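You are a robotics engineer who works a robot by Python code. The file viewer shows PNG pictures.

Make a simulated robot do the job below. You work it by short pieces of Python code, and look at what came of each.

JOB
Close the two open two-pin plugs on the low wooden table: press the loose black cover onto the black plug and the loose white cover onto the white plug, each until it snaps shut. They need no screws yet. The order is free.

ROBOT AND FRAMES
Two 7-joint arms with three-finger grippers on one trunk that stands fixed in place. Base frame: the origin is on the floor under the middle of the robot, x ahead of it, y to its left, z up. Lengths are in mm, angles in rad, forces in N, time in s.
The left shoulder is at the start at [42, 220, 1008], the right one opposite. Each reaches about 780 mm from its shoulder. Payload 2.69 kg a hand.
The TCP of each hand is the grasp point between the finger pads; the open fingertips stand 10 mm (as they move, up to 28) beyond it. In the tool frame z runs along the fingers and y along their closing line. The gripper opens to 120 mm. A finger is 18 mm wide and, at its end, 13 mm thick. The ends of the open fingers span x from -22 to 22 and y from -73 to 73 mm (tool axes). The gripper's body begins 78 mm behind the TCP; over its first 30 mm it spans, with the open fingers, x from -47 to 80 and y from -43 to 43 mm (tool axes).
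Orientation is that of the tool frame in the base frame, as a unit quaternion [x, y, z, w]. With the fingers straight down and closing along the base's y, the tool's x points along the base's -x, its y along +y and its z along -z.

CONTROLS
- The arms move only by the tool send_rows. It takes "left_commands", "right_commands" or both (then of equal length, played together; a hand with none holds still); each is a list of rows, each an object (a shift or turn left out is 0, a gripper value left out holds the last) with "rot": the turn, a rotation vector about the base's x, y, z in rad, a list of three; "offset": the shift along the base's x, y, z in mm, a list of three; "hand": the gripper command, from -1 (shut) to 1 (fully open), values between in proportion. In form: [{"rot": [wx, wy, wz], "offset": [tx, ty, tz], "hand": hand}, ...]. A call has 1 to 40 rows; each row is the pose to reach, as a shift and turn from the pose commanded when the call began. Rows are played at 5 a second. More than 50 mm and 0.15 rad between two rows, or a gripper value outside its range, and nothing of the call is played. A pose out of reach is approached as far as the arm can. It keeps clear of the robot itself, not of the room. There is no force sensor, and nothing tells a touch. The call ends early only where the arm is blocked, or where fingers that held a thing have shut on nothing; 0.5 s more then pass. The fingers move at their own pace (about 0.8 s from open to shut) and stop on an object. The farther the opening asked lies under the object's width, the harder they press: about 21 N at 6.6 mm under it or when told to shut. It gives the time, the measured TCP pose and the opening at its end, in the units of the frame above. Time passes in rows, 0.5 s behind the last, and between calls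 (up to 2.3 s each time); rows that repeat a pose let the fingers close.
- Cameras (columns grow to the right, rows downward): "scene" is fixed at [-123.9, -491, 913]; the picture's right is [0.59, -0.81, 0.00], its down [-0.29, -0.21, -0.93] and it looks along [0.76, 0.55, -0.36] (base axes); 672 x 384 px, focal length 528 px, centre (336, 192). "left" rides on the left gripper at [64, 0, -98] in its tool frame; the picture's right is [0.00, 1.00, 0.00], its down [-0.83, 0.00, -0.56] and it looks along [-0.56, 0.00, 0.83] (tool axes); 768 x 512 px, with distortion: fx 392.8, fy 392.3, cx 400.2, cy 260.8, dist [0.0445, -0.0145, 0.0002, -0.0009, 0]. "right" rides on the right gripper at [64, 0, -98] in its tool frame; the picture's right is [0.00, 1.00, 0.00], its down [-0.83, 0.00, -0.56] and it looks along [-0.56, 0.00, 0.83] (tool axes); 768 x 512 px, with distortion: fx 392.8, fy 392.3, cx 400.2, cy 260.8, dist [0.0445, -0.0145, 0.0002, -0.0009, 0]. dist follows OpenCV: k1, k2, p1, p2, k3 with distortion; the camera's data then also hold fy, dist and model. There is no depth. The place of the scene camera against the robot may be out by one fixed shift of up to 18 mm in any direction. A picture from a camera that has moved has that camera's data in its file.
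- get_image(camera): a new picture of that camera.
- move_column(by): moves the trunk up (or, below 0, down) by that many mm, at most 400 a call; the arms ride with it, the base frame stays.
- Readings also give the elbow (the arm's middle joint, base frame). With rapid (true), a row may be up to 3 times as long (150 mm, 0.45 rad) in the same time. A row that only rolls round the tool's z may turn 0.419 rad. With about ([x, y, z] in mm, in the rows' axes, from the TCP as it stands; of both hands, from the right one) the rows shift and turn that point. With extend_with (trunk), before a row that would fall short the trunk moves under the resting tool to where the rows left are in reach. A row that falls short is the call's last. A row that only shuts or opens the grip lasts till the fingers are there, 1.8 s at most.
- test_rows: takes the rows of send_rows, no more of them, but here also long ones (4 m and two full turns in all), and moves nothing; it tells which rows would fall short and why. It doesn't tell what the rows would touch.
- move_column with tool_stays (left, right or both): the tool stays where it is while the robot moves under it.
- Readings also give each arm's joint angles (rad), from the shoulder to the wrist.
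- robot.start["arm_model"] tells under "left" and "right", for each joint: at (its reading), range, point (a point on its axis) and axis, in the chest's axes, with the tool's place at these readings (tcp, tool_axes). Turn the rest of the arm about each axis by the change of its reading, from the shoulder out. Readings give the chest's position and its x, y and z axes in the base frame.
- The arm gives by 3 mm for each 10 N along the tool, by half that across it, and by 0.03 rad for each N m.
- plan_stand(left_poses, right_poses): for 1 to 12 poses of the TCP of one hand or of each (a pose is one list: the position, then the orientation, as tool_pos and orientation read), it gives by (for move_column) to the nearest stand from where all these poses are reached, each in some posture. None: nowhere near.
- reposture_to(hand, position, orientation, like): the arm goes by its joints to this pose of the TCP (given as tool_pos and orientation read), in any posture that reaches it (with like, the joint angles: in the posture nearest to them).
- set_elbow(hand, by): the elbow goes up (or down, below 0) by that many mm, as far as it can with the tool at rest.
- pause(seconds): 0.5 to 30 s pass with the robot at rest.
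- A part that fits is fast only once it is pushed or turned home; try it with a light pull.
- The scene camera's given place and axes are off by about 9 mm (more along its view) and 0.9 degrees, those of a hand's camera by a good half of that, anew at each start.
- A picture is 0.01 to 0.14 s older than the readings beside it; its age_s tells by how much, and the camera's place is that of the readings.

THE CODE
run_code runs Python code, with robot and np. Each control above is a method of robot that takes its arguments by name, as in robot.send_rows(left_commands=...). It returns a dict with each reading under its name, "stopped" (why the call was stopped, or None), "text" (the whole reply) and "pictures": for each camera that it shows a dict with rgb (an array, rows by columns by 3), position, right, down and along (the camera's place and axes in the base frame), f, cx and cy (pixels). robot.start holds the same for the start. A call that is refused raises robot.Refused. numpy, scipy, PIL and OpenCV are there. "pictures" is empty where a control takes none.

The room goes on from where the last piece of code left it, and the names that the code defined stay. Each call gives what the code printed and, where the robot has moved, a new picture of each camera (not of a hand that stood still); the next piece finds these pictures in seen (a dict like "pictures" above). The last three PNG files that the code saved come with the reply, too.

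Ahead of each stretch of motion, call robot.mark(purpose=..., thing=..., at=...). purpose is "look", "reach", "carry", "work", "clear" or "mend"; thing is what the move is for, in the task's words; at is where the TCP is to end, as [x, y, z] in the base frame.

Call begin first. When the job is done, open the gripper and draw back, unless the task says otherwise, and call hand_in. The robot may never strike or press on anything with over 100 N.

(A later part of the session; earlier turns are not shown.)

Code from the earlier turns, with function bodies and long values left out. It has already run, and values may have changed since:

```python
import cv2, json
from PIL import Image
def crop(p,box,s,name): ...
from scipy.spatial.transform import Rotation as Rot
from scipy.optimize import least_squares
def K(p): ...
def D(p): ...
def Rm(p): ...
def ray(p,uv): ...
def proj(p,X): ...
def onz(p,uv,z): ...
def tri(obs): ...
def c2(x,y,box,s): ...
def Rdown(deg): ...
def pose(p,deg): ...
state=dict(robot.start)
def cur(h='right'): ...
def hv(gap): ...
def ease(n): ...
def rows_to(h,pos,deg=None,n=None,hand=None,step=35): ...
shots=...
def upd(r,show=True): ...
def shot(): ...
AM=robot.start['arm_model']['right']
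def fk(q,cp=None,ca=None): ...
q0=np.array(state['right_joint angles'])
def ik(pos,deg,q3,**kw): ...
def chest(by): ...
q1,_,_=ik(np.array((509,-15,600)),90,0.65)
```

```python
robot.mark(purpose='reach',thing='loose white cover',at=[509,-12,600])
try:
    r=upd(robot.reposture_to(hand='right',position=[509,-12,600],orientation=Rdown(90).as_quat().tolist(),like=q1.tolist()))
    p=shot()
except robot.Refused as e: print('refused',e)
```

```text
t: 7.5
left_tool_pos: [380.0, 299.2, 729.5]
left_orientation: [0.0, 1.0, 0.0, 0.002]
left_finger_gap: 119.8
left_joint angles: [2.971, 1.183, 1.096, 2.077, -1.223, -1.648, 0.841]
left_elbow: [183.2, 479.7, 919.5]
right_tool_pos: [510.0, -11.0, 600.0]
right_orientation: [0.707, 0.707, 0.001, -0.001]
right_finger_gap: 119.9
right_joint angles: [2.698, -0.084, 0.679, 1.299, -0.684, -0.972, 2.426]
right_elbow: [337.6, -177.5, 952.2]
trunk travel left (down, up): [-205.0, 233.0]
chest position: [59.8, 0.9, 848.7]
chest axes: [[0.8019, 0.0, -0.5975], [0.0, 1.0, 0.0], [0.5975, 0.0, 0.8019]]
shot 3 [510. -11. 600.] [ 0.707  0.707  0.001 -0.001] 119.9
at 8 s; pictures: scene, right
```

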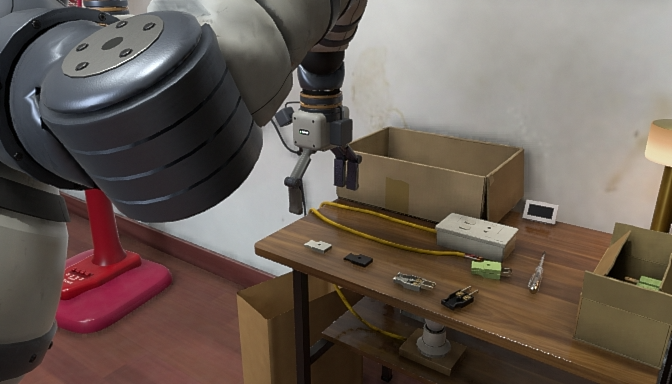

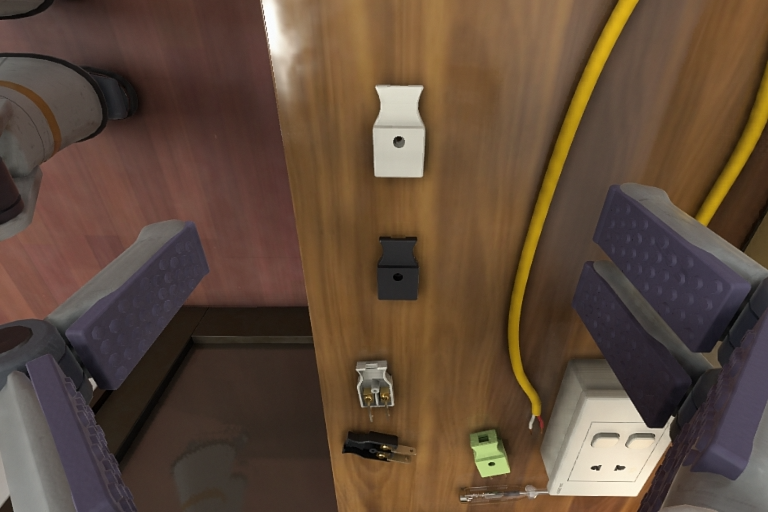

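```python
S3=seen['scene']
X0={'wh':(495.3,-185.1,508.6),'bh':(491.9,-260.2,508.1),'gh':(589,-265,516),'wc':(509,-3,506),'bc':(509,-84,506)}
def patch(p,c,r=14,s=9,gain=1):
    c=np.round(c).astype(int); im=Image.fromarray(p['rgb']).crop((c[0]-r,c[1]-r,c[0]+r,c[1]+r)).resize((2*r*s,2*r*s),Image.BICUBIC)
    a=np.array(im).astype(float); a=255*(a/255)**(1/gain)
    return a.astype(np.uint8),(c[0]-r,c[1]-r)
rows=[];org={}
for i,sh in enumerate(shots):
    row=[]
    for j,(k,X) in enumerate(X0.items()):
        a,o=patch(sh['p'],proj(sh['p'],X)[0],gain=2 if k[0]=='b' else 1); row.append(a); org[i,k]=(o,j)
    rows.append(np.hstack(row))
Image.fromarray(np.vstack(rows)).save('a.png')
crop(p,(355,75,445,190),9,'b.png')
def cropg(p,box,s,name,g=2):
    im=Image.fromarray((255*(p['rgb']/255.)**(1/g)).astype(np.uint8)).crop(box)
    im.resize((im.width*s,im.height*s),Image.BICUBIC).save(name)
cropg(p,(360,225,440,310),11,'c.png')
```

```text
at 8 s; pictures: a.png, b.png, c.png
```

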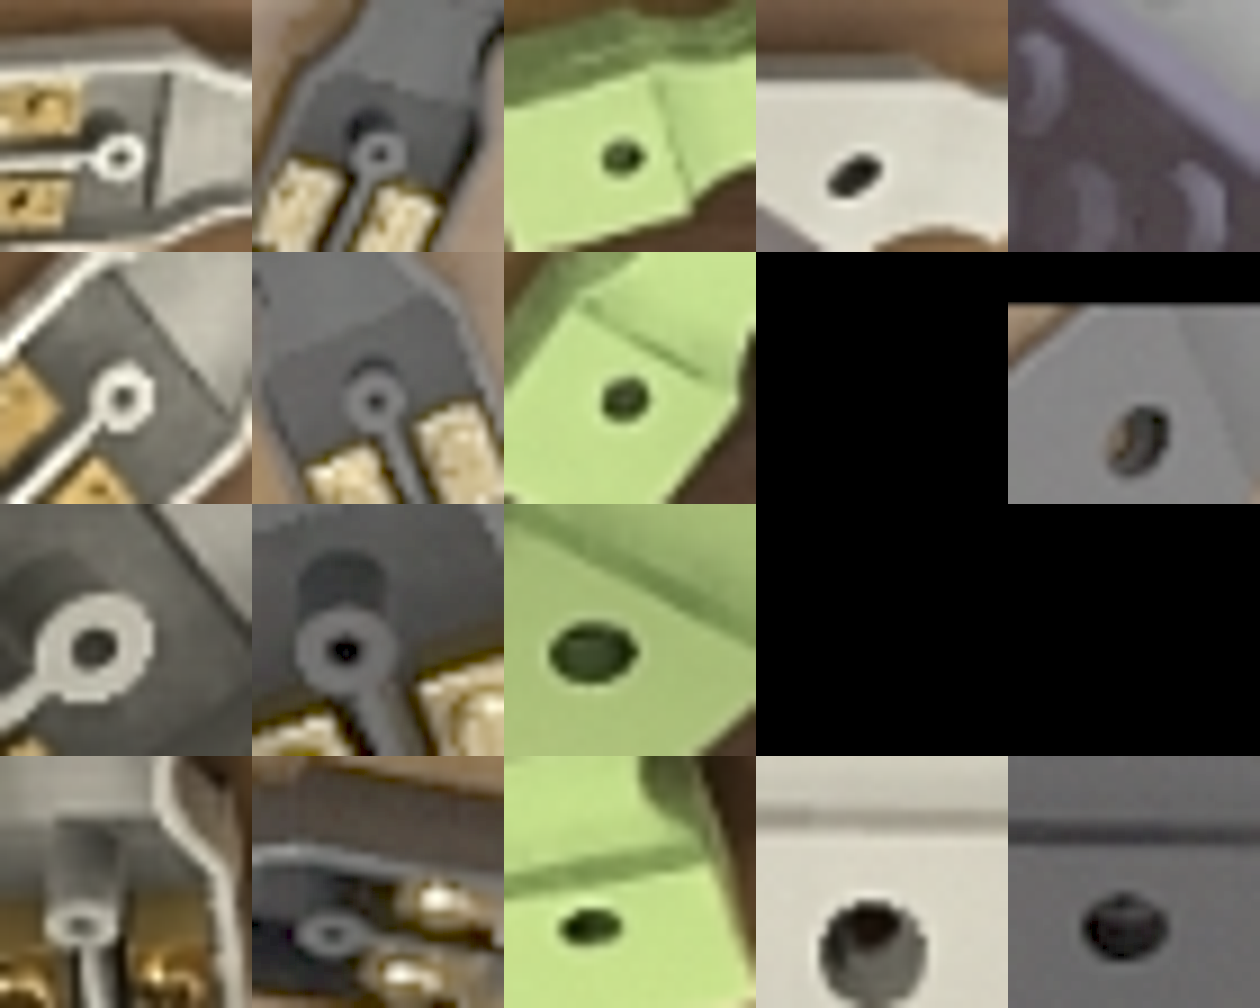

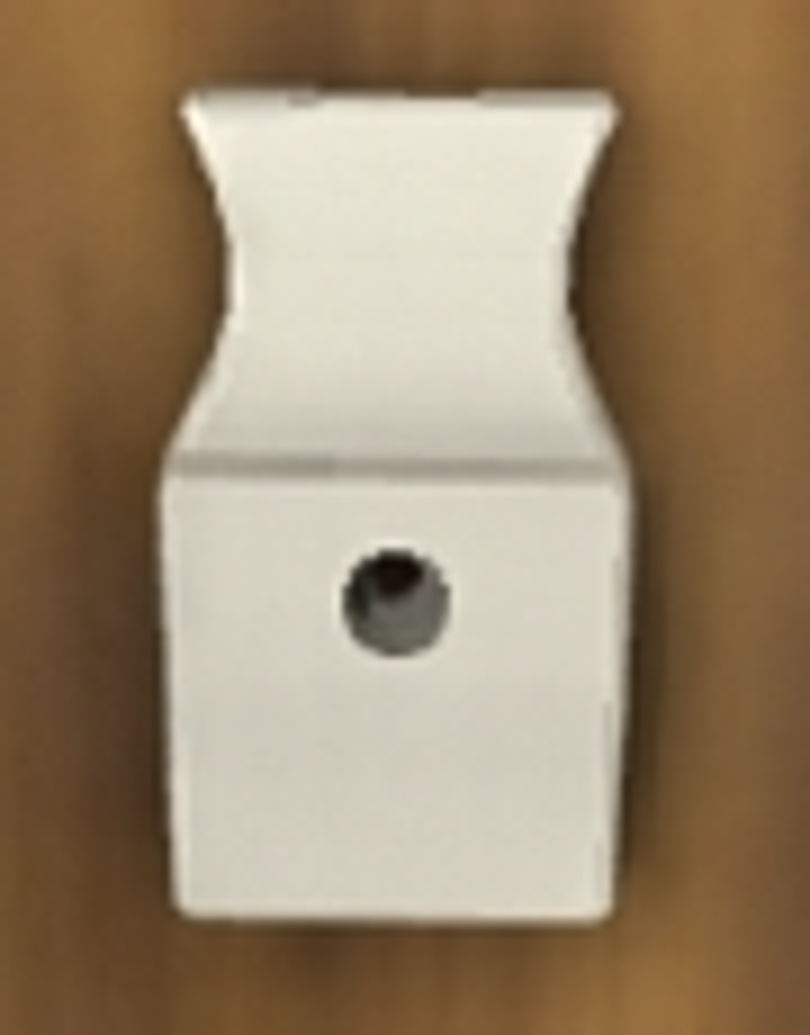

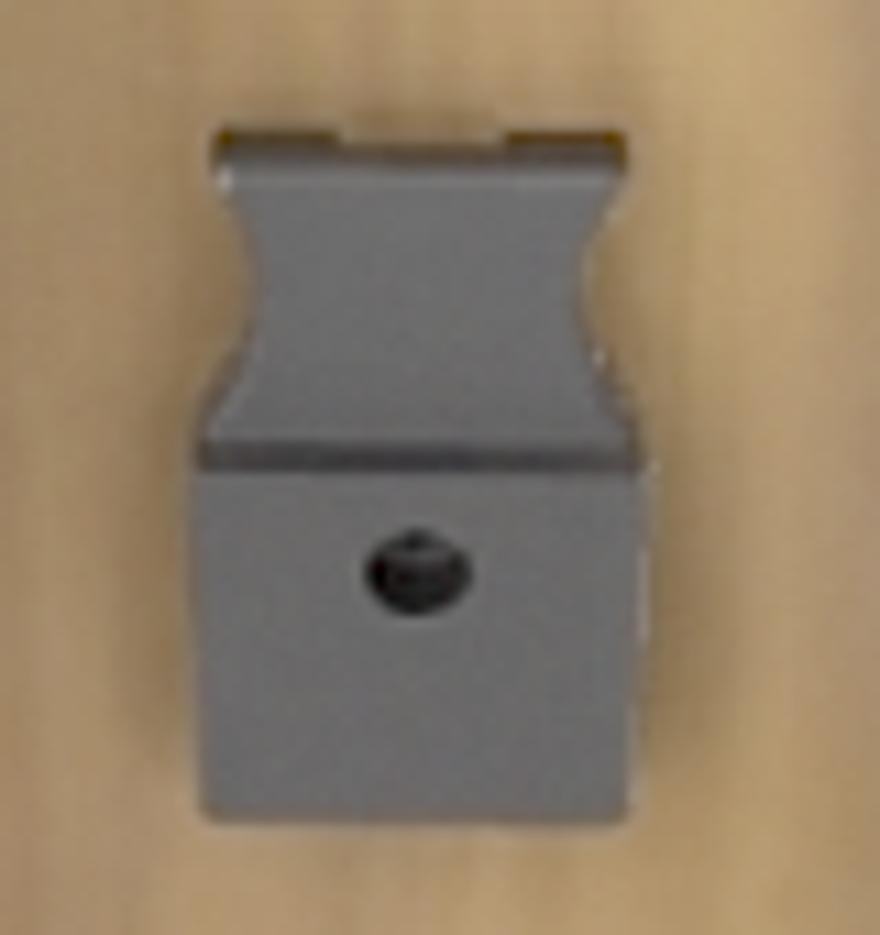

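```python
raw={(0,'wh'):(120,157),(0,'bh'):(379,153),(0,'gh'):(622,157.5),(0,'wc'):(855,176),
(1,'wh'):(123,397),(1,'bh'):(375,401),(1,'gh'):(625,399),(1,'bc'):(1137,441),
(2,'wh'):(95,648),(2,'bh'):(346,650),(2,'gh'):(593,652.5),
(3,'wh'):(81,925),(3,'bh'):(333,934),(3,'gh'):(590,927),(3,'wc'):(873,954),(3,'bc'):(1125,928)}
OBS={}
for (i,k),(x,y) in raw.items():
    o,j=org[i,k]; OBS[i,k]=np.array(c2(x-252*j,y-252*i,o,9))
def corr(p,c,e=None):
    R=Rm(p); q=dict(p)
    pos=np.array(p['position'])+R.T@c[3:6]
    R2=Rot.from_rotvec(c[:3]).as_matrix()@R
    if e is not None:
        pos=pos+e[3:6]; R2=R2@Rot.from_rotvec(e[:3]).as_matrix().T
    q['position']=pos;q['right'],q['down'],q['along']=R2
    return q
def BA(sp=0.3,sr=0.0012,show=True):
    global CAL,PT,EE
    ks=sorted({k for _,k in OBS}); n=len(shots)
    x0=np.r_[np.zeros(6+6*n),np.concatenate([X0[k] for k in ks])]
    def f(x):
        c=x[:6];e=x[6:6+6*n].reshape(n,6);X=dict(zip(ks,x[6+6*n:].reshape(-1,3)))
        cs=[corr(s['p'],c,e[i]) for i,s in enumerate(shots)]
        r=[(proj(cs[i],X[k])[0]-uv)/0.2 for (i,k),uv in OBS.items()]
        return np.r_[np.concatenate(r),c[:3]/0.007,c[3:]/4,(e[:,:3]/sr).ravel(),(e[:,3:]/sp).ravel()]
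    s=least_squares(f,x0,x_scale='jac'); x=s.x
    CAL=x[:6];EE=x[6:6+6*n].reshape(n,6);PT=dict(zip(ks,x[6+6*n:].reshape(-1,3)))
    sd=np.sqrt(np.diag(np.linalg.inv(s.jac.T@s.jac)))
    if show:
        print('cost',s.cost,'cal',CAL.round(4),'sd',sd[:6].round(4)); print(np.c_[EE[:,:3]*1000,EE[:,3:]].round(2))
        for j,k in enumerate(ks): print(k,PT[k].round(2),sd[6+6*n+3*j:][:3].round(2))
        print('res',np.abs(s.fun[:2*len(OBS)]*0.2).max())
np.set_printoptions(suppress=True,linewidth=160)
BA()
def cam(i): return corr(shots[i]['p'],CAL,EE[i] if i<len(EE) and i>=0 else None)
for s_ in shots:
    R=Rot.from_quat(s_['q']).as_matrix(); c=corr(s_['p'],CAL)
    print(R.T@(np.array(s_['p']['position'])-s_['pos']), R.T@(c['position']-s_['pos']), (Rm(s_['p'])@R).round(4).ravel())
```

```text
cost 3.66150563576935 cal [-0.0061 -0.0011  0.0074  1.1665  0.3226 -1.2477] sd [0.0024 0.003  0.004  1.4165 1.9648 3.235 ]
[[ 0.6   0.43 -0.39 -0.04  0.08 -0.02]
 [-0.93  0.28 -0.49 -0.06 -0.15 -0.  ]
 [-0.17 -0.66  0.56  0.07  0.02  0.17]
 [ 0.78  0.05  0.55  0.02  0.05 -0.14]]
bc [509.54 -84.65 507.93] [1.   0.99 3.64]
bh [ 490.34 -259.71  510.63] [0.76 0.97 3.76]
gh [ 587.68 -264.79  517.62] [0.65 0.7  3.82]
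wc [509.43  -4.42 507.36] [1.24 1.19 3.85]
wh [ 493.68 -184.72  510.57] [0.8  0.98 3.7 ]
res 0.08141916293635632
[ 64.10414319  -0.52840414 -97.52840414] [ 64.53670089   0.63597759 -98.74442972] [ 0.007   1.      0.0007 -0.8317  0.0062 -0.5552 -0.5552  0.0033  0.8317]
[ 63.33747407  -1.09711909 -98.95878287] [  63.77089838    0.06483486 -100.17682047] [ 0.0063  1.     -0.0016 -0.8309  0.0044 -0.5564 -0.5564  0.0048  0.8309]
[ 64.05160498  -1.39835048 -97.25336249] [ 64.48142968  -0.22984826 -98.46640103] [ 0.0027  1.      0.0025 -0.8306  0.0036 -0.5568 -0.5568 -0.0006  0.8306]
[ 62.87669381  -1.         -97.72252236] [ 63.30786252   0.16479842 -98.93864216] [ 0.0039  1.     -0.0001 -0.8307  0.0032 -0.5567 -0.5567  0.0022  0.8307]
at 8 s; pictures: none, as the robot has not moved
```

```python
cropg(shots[1]['p'],(130,205,230,305),9,'a.png',1.5)
cropg(shots[3]['p'],(555,170,675,330),7,'b.png',1.5)
def rect(c,z,xr,yr,res=0.5):
    xs=np.arange(*xr,res);ys=np.arange(*yr,res);XX,YY=np.meshgrid(xs,ys)
    uv=proj(c,np.c_[XX.ravel(),YY.ravel(),np.full(XX.size,z)]).astype(np.float32).reshape(*XX.shape,2)
    return cv2.remap(c['rgb'],uv[...,0],uv[...,1],cv2.INTER_CUBIC)
def hp(a):
    g=np.log(a.astype(np.float32).mean(2)+5); g=cv2.GaussianBlur(g,(0,0),1.5)-cv2.GaussianBlur(g,(0,0),8); return (g-g.mean())/g.std()
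for (i,j,xr,yr) in [(0,3,(520,575),(-230,-140)),(1,3,(525,570),(-200,-90)),(2,3,(520,570),(-245,-205)),(1,3,(455,540),(-150,-112))]:
    zs=np.arange(494,508,.5); sc=[(hp(rect(cam(i),z,xr,yr))*hp(rect(cam(j),z,xr,yr))).mean() for z in zs]
    print(i,j,zs[np.argmax(sc)],np.round(sc,2))
```

```text
0 3 501.0 [-0.04  0.01  0.07  0.14  0.22  0.3   0.38  0.48  0.57  0.65  0.74  0.82  0.89  0.94  0.95  0.94  0.89  0.83  0.74  0.65  0.55  0.46  0.37  0.29  0.22  0.16
  0.12  0.08]
1 3 501.0 [0.56 0.59 0.63 0.66 0.69 0.72 0.76 0.79 0.83 0.86 0.89 0.92 0.94 0.96 0.97 0.96 0.95 0.93 0.91 0.88 0.85 0.82 0.78 0.74 0.69 0.65 0.59 0.54]
2 3 501.0 [-0.02 -0.    0.01  0.02  0.04  0.06  0.08  0.11  0.15  0.19  0.22  0.25  0.27  0.28  0.28  0.27  0.26  0.25  0.23  0.22  0.2   0.19  0.18  0.16  0.15  0.13
  0.12  0.1 ]
1 3 502.5 [0.02 0.03 0.04 0.04 0.05 0.05 0.06 0.06 0.07 0.08 0.08 0.09 0.1  0.1  0.1  0.11 0.11 0.11 0.11 0.11 0.1  0.1  0.09 0.09 0.08 0.07 0.06 0.05]
at 8 s; pictures: a.png, b.png
```

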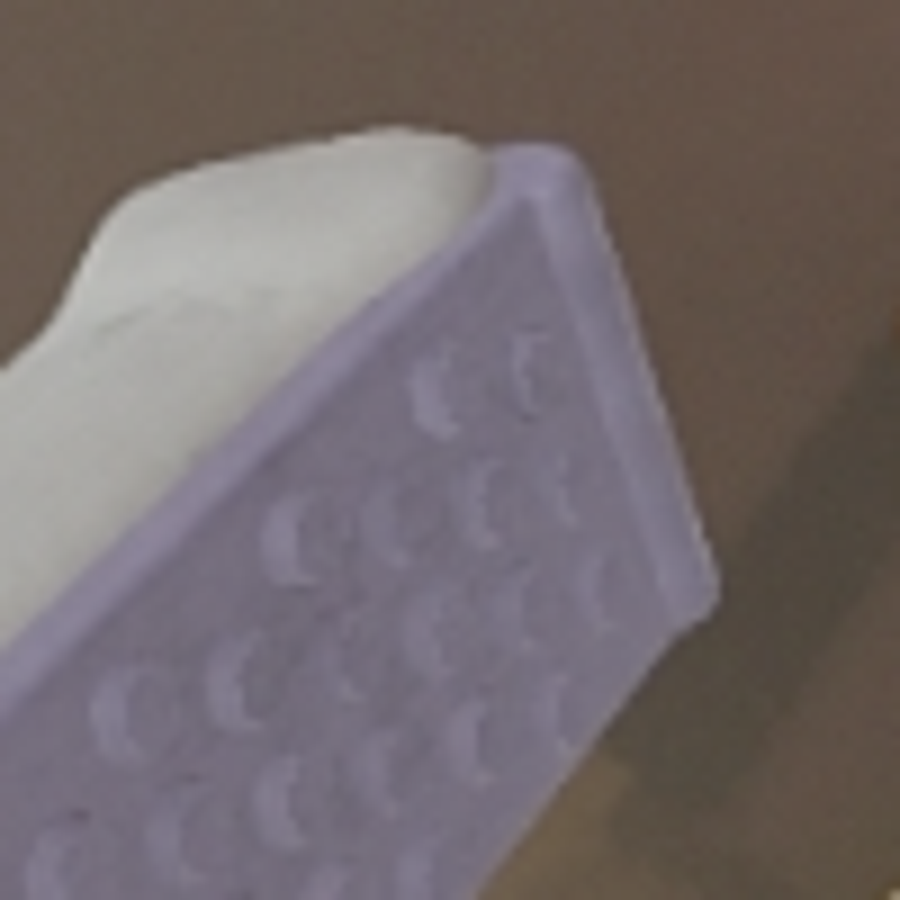

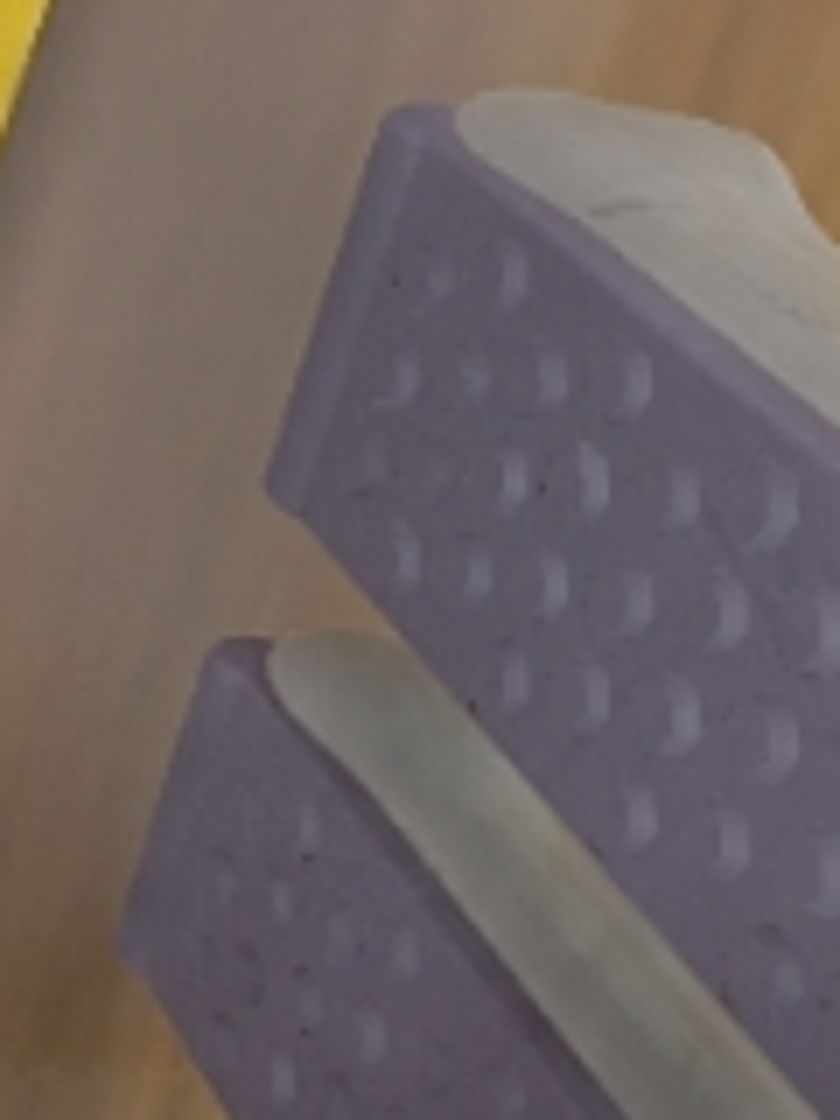

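```python
def toolcam():
    ps=[];Rs=[]
    for s_ in shots:
        R=Rot.from_quat(s_['q']).as_matrix(); c=corr(s_['p'],CAL)
        ps.append(R.T@(c['position']-s_['pos'])); Rs.append(Rm(c)@R)
    q=dict(shots[-1]['p']); q['position']=np.mean(ps,0); q['right'],q['down'],q['along']=Rot.from_matrix(Rs).mean().as_matrix(); return q
TC=toolcam(); print(TC['position'],Rm(TC))
def onp(p,uv,ax,v):
    o,d=ray(p,uv); return o+d*(v-o[ax])/d[ax]
for q in [(575,145),(725,595)]: print(onp(TC,c2(*q,(130,205),9),1,-60).round(1))
for q in [(388,100),(258,497),(212,637),(113,955)]: print(onp(TC,c2(*q,(555,170),7),1,60).round(1))
c3=cam(3)
print('wc',np.array([onz(c3,c2(*q,(355,75),9),507.6) for q in [(163,475),(632,482),(176,919),(614,921),(396,603)]]).round(2))
print(np.array([onz(c3,c2(*q,(355,75),9),501) for q in [(190,92),(612,94)]]).round(2))
print('bc',np.array([onz(c3,c2(*q,(360,225),11),507.6) for q in [(193,471),(648,474),(201,824),(630,825),(418,573)]]).round(2))
print(np.array([onz(c3,c2(*q,(360,225),11),501) for q in [(215,130),(627,133)]]).round(2))
c_2=cam(2)
print('wp',np.array([onz(c_2,c2(*q,(490,120),7),510.6) for q in [(213,525),(420,760),(783,106),(961,350),(542,476)]]).round(2))
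print('bp',np.array([onz(c_2,c2(*q,(380,205),8),510.6) for q in [(373,733),(704,634),(172,238),(481,128),(451,482)]]).round(2))
```

```text
[ 64.02422287   0.15894065 -99.08157335] [[ 0.01172728  0.99992493  0.00355069]
 [-0.83431157  0.01174211 -0.55116815]
 [-0.55116846  0.00350132  0.83438664]]
[  9.  -60.    4.2]
[ -9.1 -60.    4.7]
[20.7 60.   7.5]
[ 2.1 60.   7.4]
[-5.4 60.   7.4]
[-24.1  60.    7. ]
wc [[497.11   2.17 507.6 ]
 [521.85   2.13 507.6 ]
 [497.13 -22.3  507.6 ]
 [521.95 -22.1  507.6 ]
 [509.45  -4.35 507.6 ]]
[[498.62  19.58 501.  ]
 [520.32  19.76 501.  ]]
bc [[ 497.44  -78.31  507.6 ]
 [ 521.82  -78.18  507.6 ]
 [ 497.39 -102.51  507.6 ]
 [ 521.68 -102.26  507.6 ]
 [ 509.54  -84.87  507.6 ]]
[[498.62 -61.05 501.  ]
 [520.31 -60.95 501.  ]]
wp [[ 483.19 -203.74  510.6 ]
 [ 507.58 -201.43  510.6 ]
 [ 480.82 -161.89  510.6 ]
 [ 502.32 -159.97  510.6 ]
 [ 493.65 -184.77  510.6 ]]
bp [[ 503.64 -276.52  510.6 ]
 [ 510.71 -253.04  510.6 ]
 [ 464.5  -263.22  510.6 ]
 [ 470.51 -242.58  510.6 ]
 [ 490.36 -259.72  510.6 ]]
at 8 s; pictures: none, as the robot has not moved
```

```python
def toolpose(c):
    R=Rm(c).T@Rm(TC); return c['position']-R@TC['position'],R
def desc(c):
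    t,R=toolpose(c); print('tool',t.round(2),'yaw',np.degrees(np.arctan2(R[1,0],R[0,0])).round(2),'z axis',R[:,2].round(4))
def cur(h='right'):
    if h=='right':
        t,R=toolpose(cam(len(shots)-1)); return t,Rot.from_matrix(R)
    return np.array(state[h+'_tool_pos'],float),Rot.from_quat(state[h+'_orientation'])
def brief(r):
    upd(r,False); print('stopped',r['stopped'],'t',r['t'],r['right_tool_pos'],r['right_orientation'],'gap',r['right_finger_gap'],r['right_joint angles'],r['chest position'])
desc(cam(3))
rr=rows_to('right',(510.3,-7,548),90,n=5,hand=hv(36))
print(robot.test_rows(right_commands=rows_to('right',(510.3,-7,520),90,n=5))['text'])
robot.mark(purpose='reach',thing='loose white cover',at=[510.3,-7,548])
brief(robot.send_rows(right_commands=rr)); p=shot(); desc(cam(4))
crop(p,(290,120,510,300),5,'a.png')
```

```text
tool [510.04 -11.65 599.7 ] yaw 89.97 z axis [ 0.0004  0.0031 -1.    ]
every row is in reach
stopped None t 9.1 [509.0, -7.2, 548.7] [0.707, 0.707, -0.003, -0.001] gap 35.9 [2.587, -0.14, 0.62, 1.243, -0.695, -0.895, 2.429] [59.7, 0.9, 848.7]
shot 4 [509.   -7.2 548.7] [ 0.707  0.707 -0.003 -0.001] 35.9
tool [509.68  -7.66 548.7 ] yaw 89.93 z axis [-0.0036 -0.0027 -1.    ]
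at 9 s; pictures: scene, right, a.png
```

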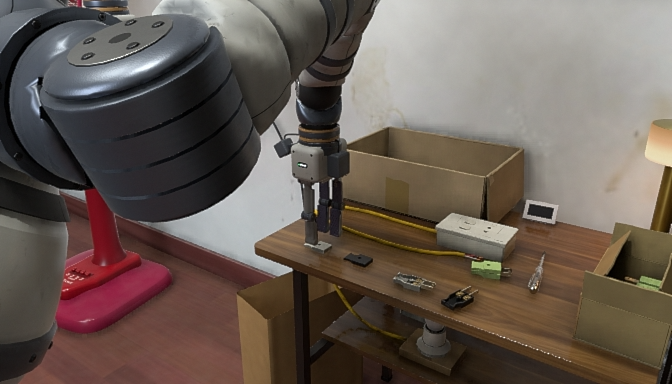

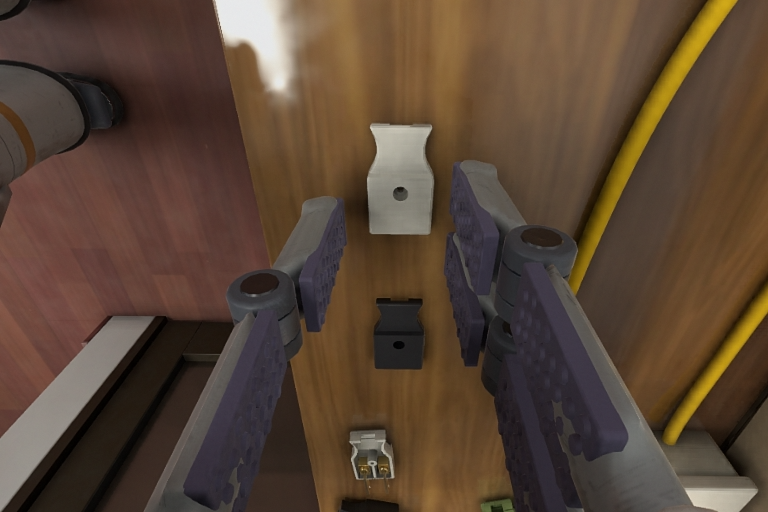

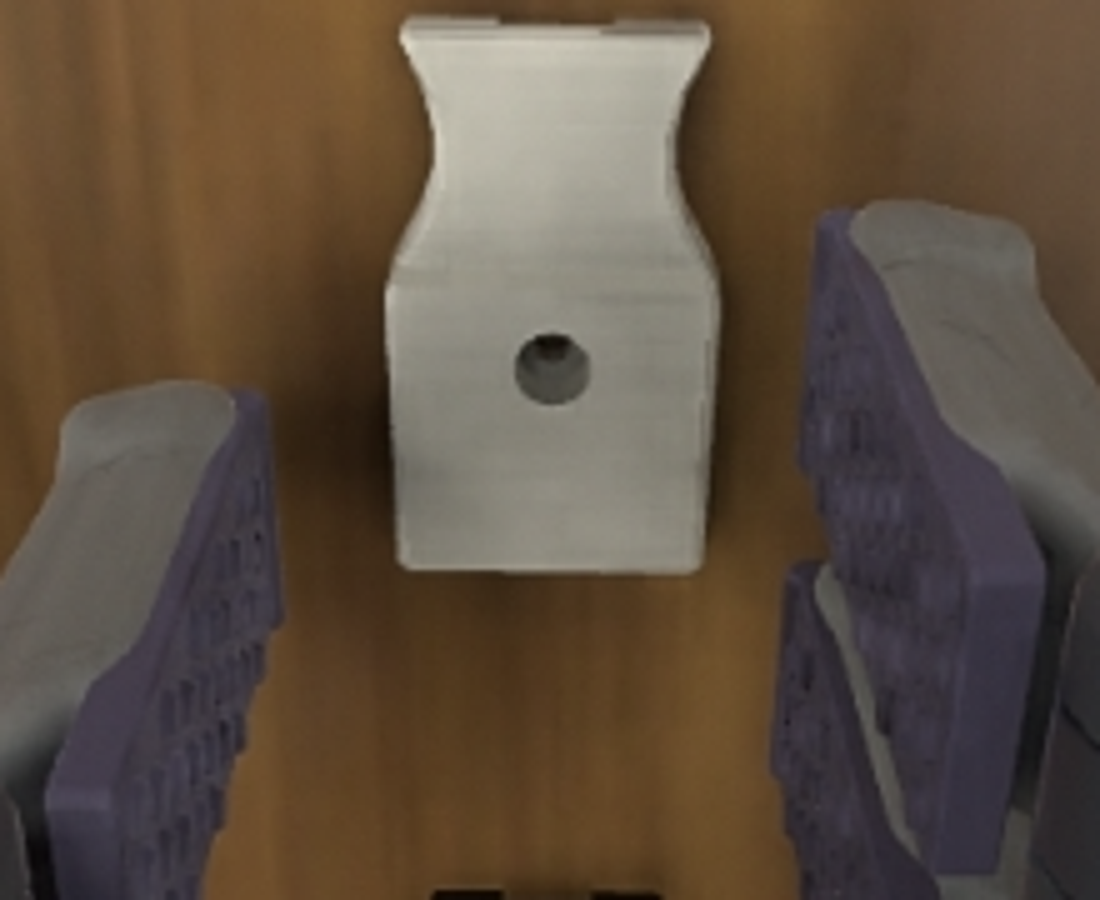

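```python
S4=seen['scene']
def patches(i,keys,name='a.png'):
    row=[]
    for j,k in enumerate(keys):
        a,o=patch(cam(i),proj(cam(i),PT[k])[0],gain=2 if k[0]=='b' else 1); row.append(a); org[i,k]=(o,j)
        print(k,'pred',((proj(cam(i),PT[k])[0]-o+.5)*9-.5+[252*j,0]).round(1))
    Image.fromarray(np.hstack(row)).save(name)
def addobs(i,d):
    for k,(x,y) in d.items():
        o,j=org[i,k]; OBS[i,k]=np.array(c2(x-252*j,y,o,9))
patches(4,['wc','bc','wh'])
for z in (22,24,26,28):
    print(z,[onp(TC,c2(*q,(290,120),5),2,z)[:2].round(1).tolist() for q in [(268,391),(287,622),(817,210),(798,470),(787,562),(771,772)]])
for z in (6,8,10):
    print(z,[onp(TC,c2(*q,(130,205),9),2,z)[:2].round(1).tolist() for q in [(575,145),(725,595)]],[onp(TC,c2(*q,(555,170),7),2,z)[:2].round(1).tolist() for q in [(388,100),(258,497),(212,637),(113,955)]])
crop(S4,(285,190,385,275),10,'b.png')
```

```text
wc pred [129.5 129.6]
bc pred [379.4 133.2]
wh pred [634.  128.9]
22 [[9.0, -18.6], [-9.0, -18.5], [21.8, 16.9], [3.6, 17.2], [-3.6, 17.0], [-21.7, 17.2]]
24 [[8.1, -18.9], [-10.2, -18.8], [21.1, 17.2], [2.6, 17.5], [-4.7, 17.3], [-23.1, 17.5]]
26 [[7.2, -19.3], [-11.4, -19.1], [20.4, 17.4], [1.6, 17.7], [-5.8, 17.6], [-24.5, 17.8]]
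28 [[6.3, -19.6], [-12.6, -19.4], [19.7, 17.7], [0.6, 18.0], [-6.9, 17.8], [-26.0, 18.0]]
6 [[8.1, -61.0], [-10.1, -60.8]] [[21.3, 59.1], [2.9, 59.2], [-4.5, 59.2], [-23.2, 59.4]]
8 [[7.0, -62.2], [-11.5, -61.9]] [[20.5, 60.3], [1.7, 60.3], [-5.8, 60.3], [-24.8, 60.5]]
10 [[6.0, -63.4], [-12.9, -63.1]] [[19.7, 61.4], [0.6, 61.5], [-7.1, 61.5], [-26.5, 61.7]]
at 9 s; pictures: a.png, b.png
```

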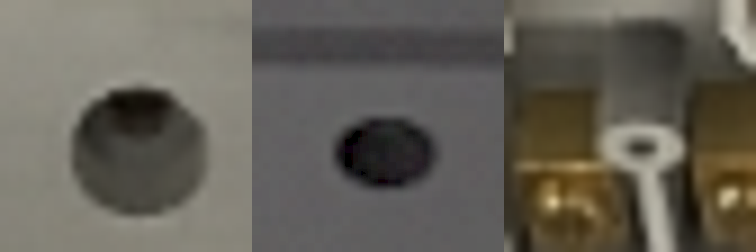

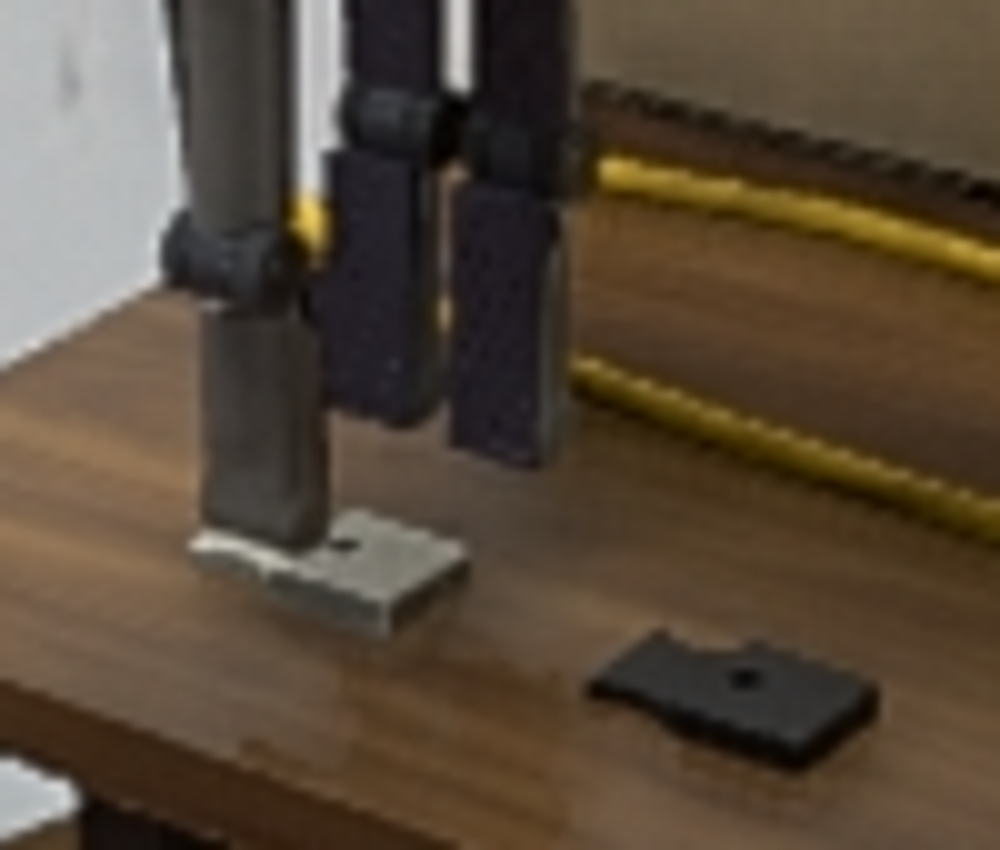

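```python
addobs(4,{'wc':(139,151),'bc':(385,152.5),'wh':(643,148)})
BA(0.5,0.0025); TC=toolcam(); print(TC['position'],Rm(TC))
for i in (3,4): desc(cam(i))
for z in (23,24,25):
    print(z,[onp(TC,c2(*q,(290,120),5),2,z)[:2].round(1).tolist() for q in [(268,391),(287,622),(817,210),(798,470),(787,562),(771,772)]])
for (i,j,xr,yr) in [(0,3,(520,575),(-230,-140)),(1,3,(525,570),(-200,-90))]:
    zs=np.arange(497,505,.25); sc=[(hp(rect(cam(i),z,xr,yr))*hp(rect(cam(j),z,xr,yr))).mean() for z in zs]
    print(i,j,zs[np.argmax(sc)],max(sc))
```

```text
cost 3.4349448702417154 cal [-0.0066 -0.0008  0.0045  1.5732 -0.1547 -0.3794] sd [0.003  0.0039 0.0049 1.7236 2.243  3.3617]
[[ 0.78  0.26 -0.65  0.01  0.09 -0.03]
 [-1.59  0.59 -0.14 -0.1  -0.15  0.02]
 [-0.14 -1.23  1.03  0.04  0.07  0.32]
 [ 0.44 -0.07  1.09  0.12 -0.17 -0.08]
 [ 1.81  0.09 -0.79 -0.06  0.16 -0.22]]
bc [509.96 -84.54 507.56] [1.24 1.3  3.83]
bh [ 490.49 -259.33  510.02] [1.08 1.25 3.92]
gh [ 587.66 -264.64  517.11] [0.94 0.94 3.95]
wc [510.13  -4.43 507.31] [1.51 1.52 3.98]
wh [ 494.01 -184.43  510.03] [1.07 1.28 3.86]
res 0.14186524623096375
[ 63.84564405   0.67613799 -98.09745876] [[ 0.00888059  0.9999589   0.00182698]
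 [-0.83460409  0.00841839 -0.55078594]
 [-0.55077868  0.0033665   0.83464454]]
tool [510.04 -11.8  599.78] yaw 90.01 z axis [ 0.0001  0.0027 -1.    ]
tool [509.43  -7.23 548.36] yaw 89.9 z axis [-0.0041 -0.0009 -1.    ]
23 [[8.9, -18.1], [-9.0, -18.0], [21.7, 17.5], [3.5, 17.7], [-3.7, 17.5], [-21.9, 17.7]]
24 [[8.5, -18.2], [-9.6, -18.1], [21.3, 17.6], [3.0, 17.9], [-4.3, 17.7], [-22.6, 17.8]]
25 [[8.0, -18.4], [-10.2, -18.3], [21.0, 17.8], [2.5, 18.0], [-4.9, 17.8], [-23.3, 18.0]]
0 3 500.5 0.955784
1 3 500.75 0.96608174
at 9 s; pictures: none, as the robot has not moved
```

```python
def move(d,w=(0,0,0),n=4,hand=None,hold=0):
    rows=[]
    for s in list(ease(n))+[1]*hold:
        r={'offset':(np.array(d,float)*s).tolist(),'rot':(np.array(w,float)*s).tolist()}
        if hand is not None: r['hand']=hand
        rows.append(r)
    r=robot.send_rows(right_commands=rows); brief(r); return r
t,R=cur(); tgt=np.array([510.4,-7.1,526.3])
robot.mark(purpose='reach',thing='loose white cover',at=tgt.tolist())
move(tgt-t,(0,-0.002,0),n=4)
p=shot(); desc(cam(5)); patches(5,['wc','bc','wh'])
crop(p,(310,130,500,290),6,'b.png')
```

```text
stopped None t 10.1 [510.3, -7.5, 528.7] [0.708, 0.706, -0.002, 0.0] gap 35.5 [2.536, -0.155, 0.595, 1.208, -0.698, -0.867, 2.423] [59.5, -0.6, 849.6]
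shot 5 [510.3  -7.5 528.7] [ 0.708  0.706 -0.002  0.   ] 35.5
tool [510.58  -6.56 529.17] yaw 89.98 z axis [-0.002  -0.0006 -1.    ]
wc pred [130.5 131.2]
bc pred [383.1 127.2]
wh pred [635.3 127.3]
at 10 s; pictures: scene, right, a.png, b.png
```

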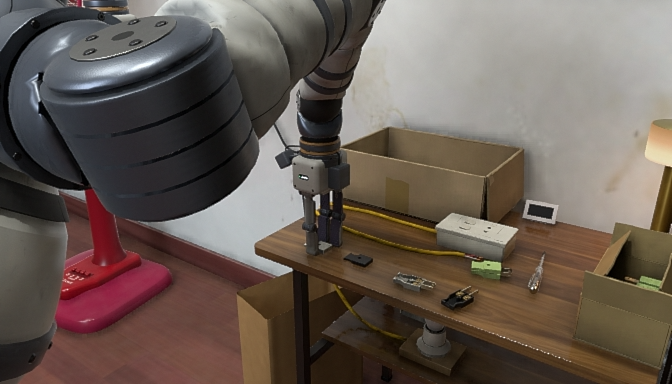

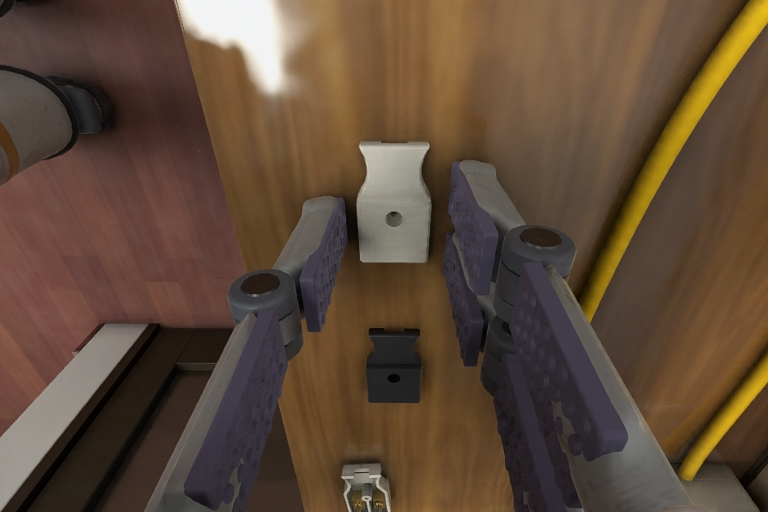

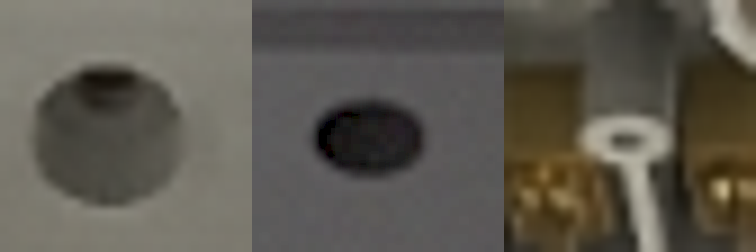

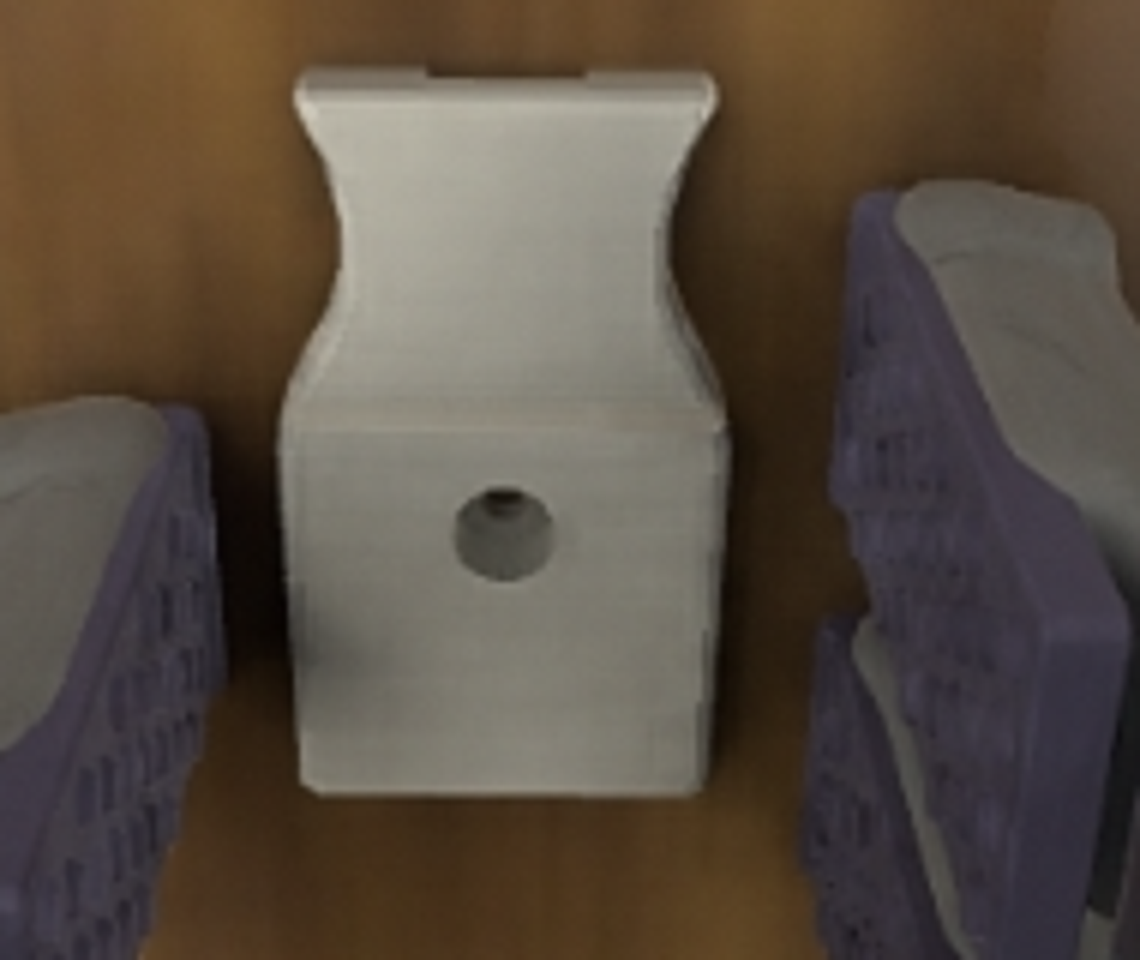

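```python
S5=seen['scene']
addobs(5,{'wc':(108,136),'bc':(370,138),'wh':(626,139)})
BA(0.5,0.0025); TC=toolcam(); print(TC['position'])
for i in (3,4,5): desc(cam(i))
for q in ([2.698, -0.084, 0.679, 1.299, -0.684, -0.972, 2.426],[2.587, -0.14, 0.62, 1.243, -0.695, -0.895, 2.429],[2.536, -0.155, 0.595, 1.208, -0.698, -0.867, 2.423]):
    a=fk(q); print(a[0].round(1),a[1][:,2].round(4))
crop(S5,(285,200,385,285),10,'a.png')
d=np.abs(shots[5]['p']['rgb'].astype(int)-shots[4]['p']['rgb'].astype(int))
a=np.hstack([shots[4]['p']['rgb'][190:260,300:360],shots[5]['p']['rgb'][190:260,300:360]]);b=np.hstack([shots[4]['p']['rgb'][150:220,440:500],shots[5]['p']['rgb'][150:220,440:500]])
Image.fromarray(np.vstack([a,b])).resize((960,1120),Image.BICUBIC).save('b.png')
```

```text
cost 4.992176085909738 cal [-0.0075 -0.0006  0.0055  1.6709  0.0236  0.2793] sd [0.0029 0.0039 0.0048 1.7186 2.223  3.3129]
[[ 0.79  0.12 -0.57  0.04  0.1  -0.03]
 [-1.45  0.53 -0.1  -0.08 -0.16  0.  ]
 [-0.18 -1.16  1.14 -0.04  0.09  0.36]
 [ 0.14  0.55  1.51 -0.05 -0.18 -0.01]
 [ 1.55  0.81 -0.35 -0.29  0.21 -0.06]
 [ 0.75 -1.15 -1.    0.41 -0.06 -0.27]]
bc [509.81 -84.76 507.39] [1.2  1.27 3.8 ]
bh [ 490.54 -259.41  509.67] [1.05 1.23 3.88]
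gh [ 587.65 -264.64  516.62] [0.91 0.93 3.91]
wc [509.85  -4.83 506.89] [1.48 1.46 3.93]
wh [ 493.98 -184.59  509.72] [1.04 1.26 3.83]
res 0.1711159854683615
[ 63.45253137   0.78217182 -97.75146655]
tool [509.8  -12.   599.79] yaw 90.01 z axis [-0.0006  0.002  -1.    ]
tool [509.11  -7.36 548.47] yaw 89.9 z axis [-0.005  -0.0016 -1.    ]
tool [511.    -6.71 528.78] yaw 89.9 z axis [-0.001  -0.0002 -1.    ]
[508.7 -12.3 600.6] [ 0.0016  0.0037 -1.    ]
[509.   -7.3 549.4] [-0.0014 -0.0019 -1.    ]
[511.5  -7.8 528.9] [-0.0002  0.0002 -1.    ]
at 10 s; pictures: a.png, b.png
```

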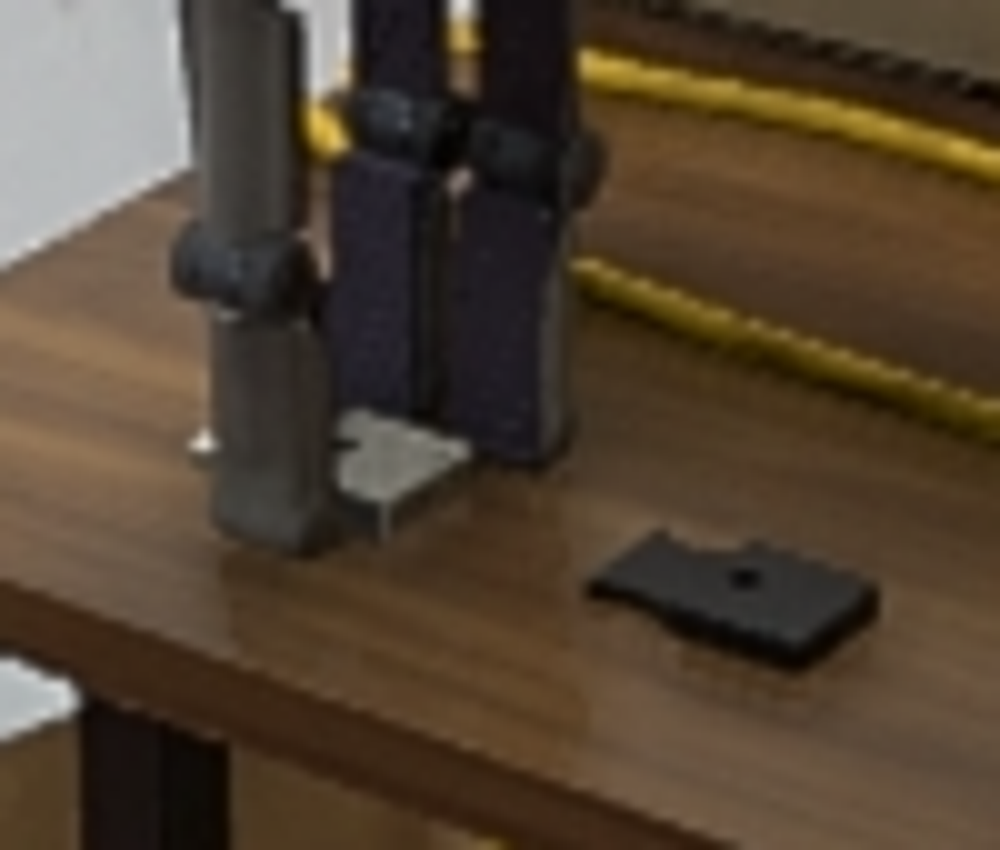

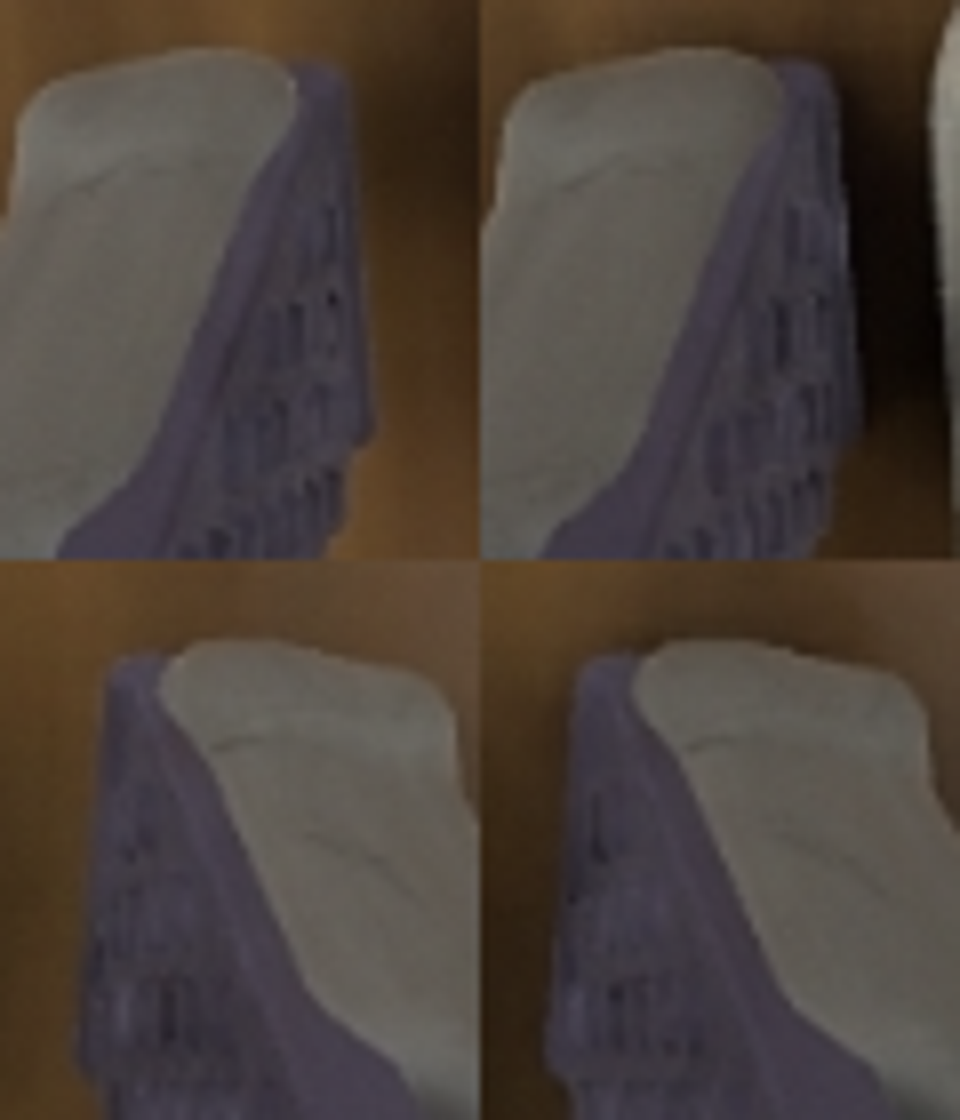

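```python
robot.mark(purpose='reach',thing='loose white cover',at=[510,-7.2,529])
move((-0.8,-0.5,2.5),n=2,hand=hv(30))
p=shot(); desc(cam(6)); patches(6,['wc','bc','wh'])
print(fk(state['right_joint angles'])[0])
```

```text
stopped None t 11.3 [509.5, -7.4, 528.1] [0.708, 0.707, 0.0, 0.0] gap 27.6 [2.546, -0.154, 0.592, 1.229, -0.7, -0.855, 2.431] [60.0, -0.5, 849.5]
shot 6 [509.5  -7.4 528.1] [0.708 0.707 0.    0.   ] 27.6
tool [509.57  -7.73 527.9 ] yaw 89.86 z axis [ 0.0024 -0.0011 -1.    ]
wc pred [126.4 131.7]
bc pred [379.6 127.5]
wh pred [629.8 126. ]
[509.25671586  -8.2640509  528.82747277]
at 11 s; pictures: scene, right, a.png
```

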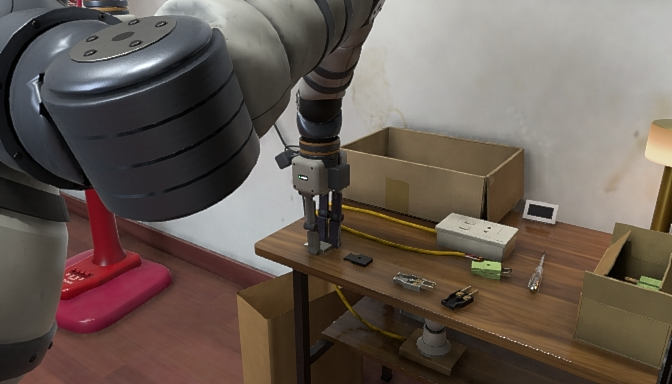

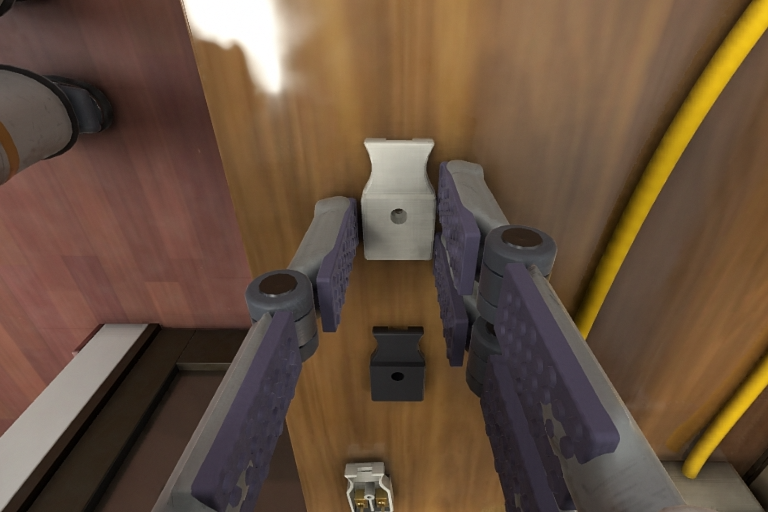

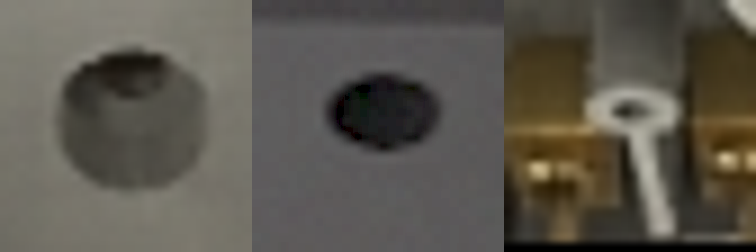

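```python
addobs(6,{'wc':(132,119),'bc':(384,112),'wh':(632,109)})
robot.mark(purpose='reach',thing='loose white cover',at=[510,-7.4,529])
brief(robot.send_rows(right_commands=[{'offset':[0,0,0.4],'hand':-1}]*3))
p=shot(); desc(cam(7)); patches(7,['wc','bc','wh'])
crop(p,(320,130,480,280),7,'b.png')
```

```text
stopped None t 12.5 [509.5, -7.4, 528.3] [0.708, 0.707, 0.001, 0.001] gap 24.8 [2.546, -0.154, 0.592, 1.229, -0.7, -0.855, 2.431] [60.0, -0.5, 849.5]
shot 7 [509.5  -7.4 528.3] [0.708 0.707 0.001 0.001] 24.8
tool [509.7   -7.71 527.99] yaw 89.86 z axis [ 0.0027 -0.0009 -1.    ]
wc pred [131.8 131.1]
bc pred [386.  126.6]
wh pred [637.  134.3]
at 13 s; pictures: scene, a.png, b.png
```

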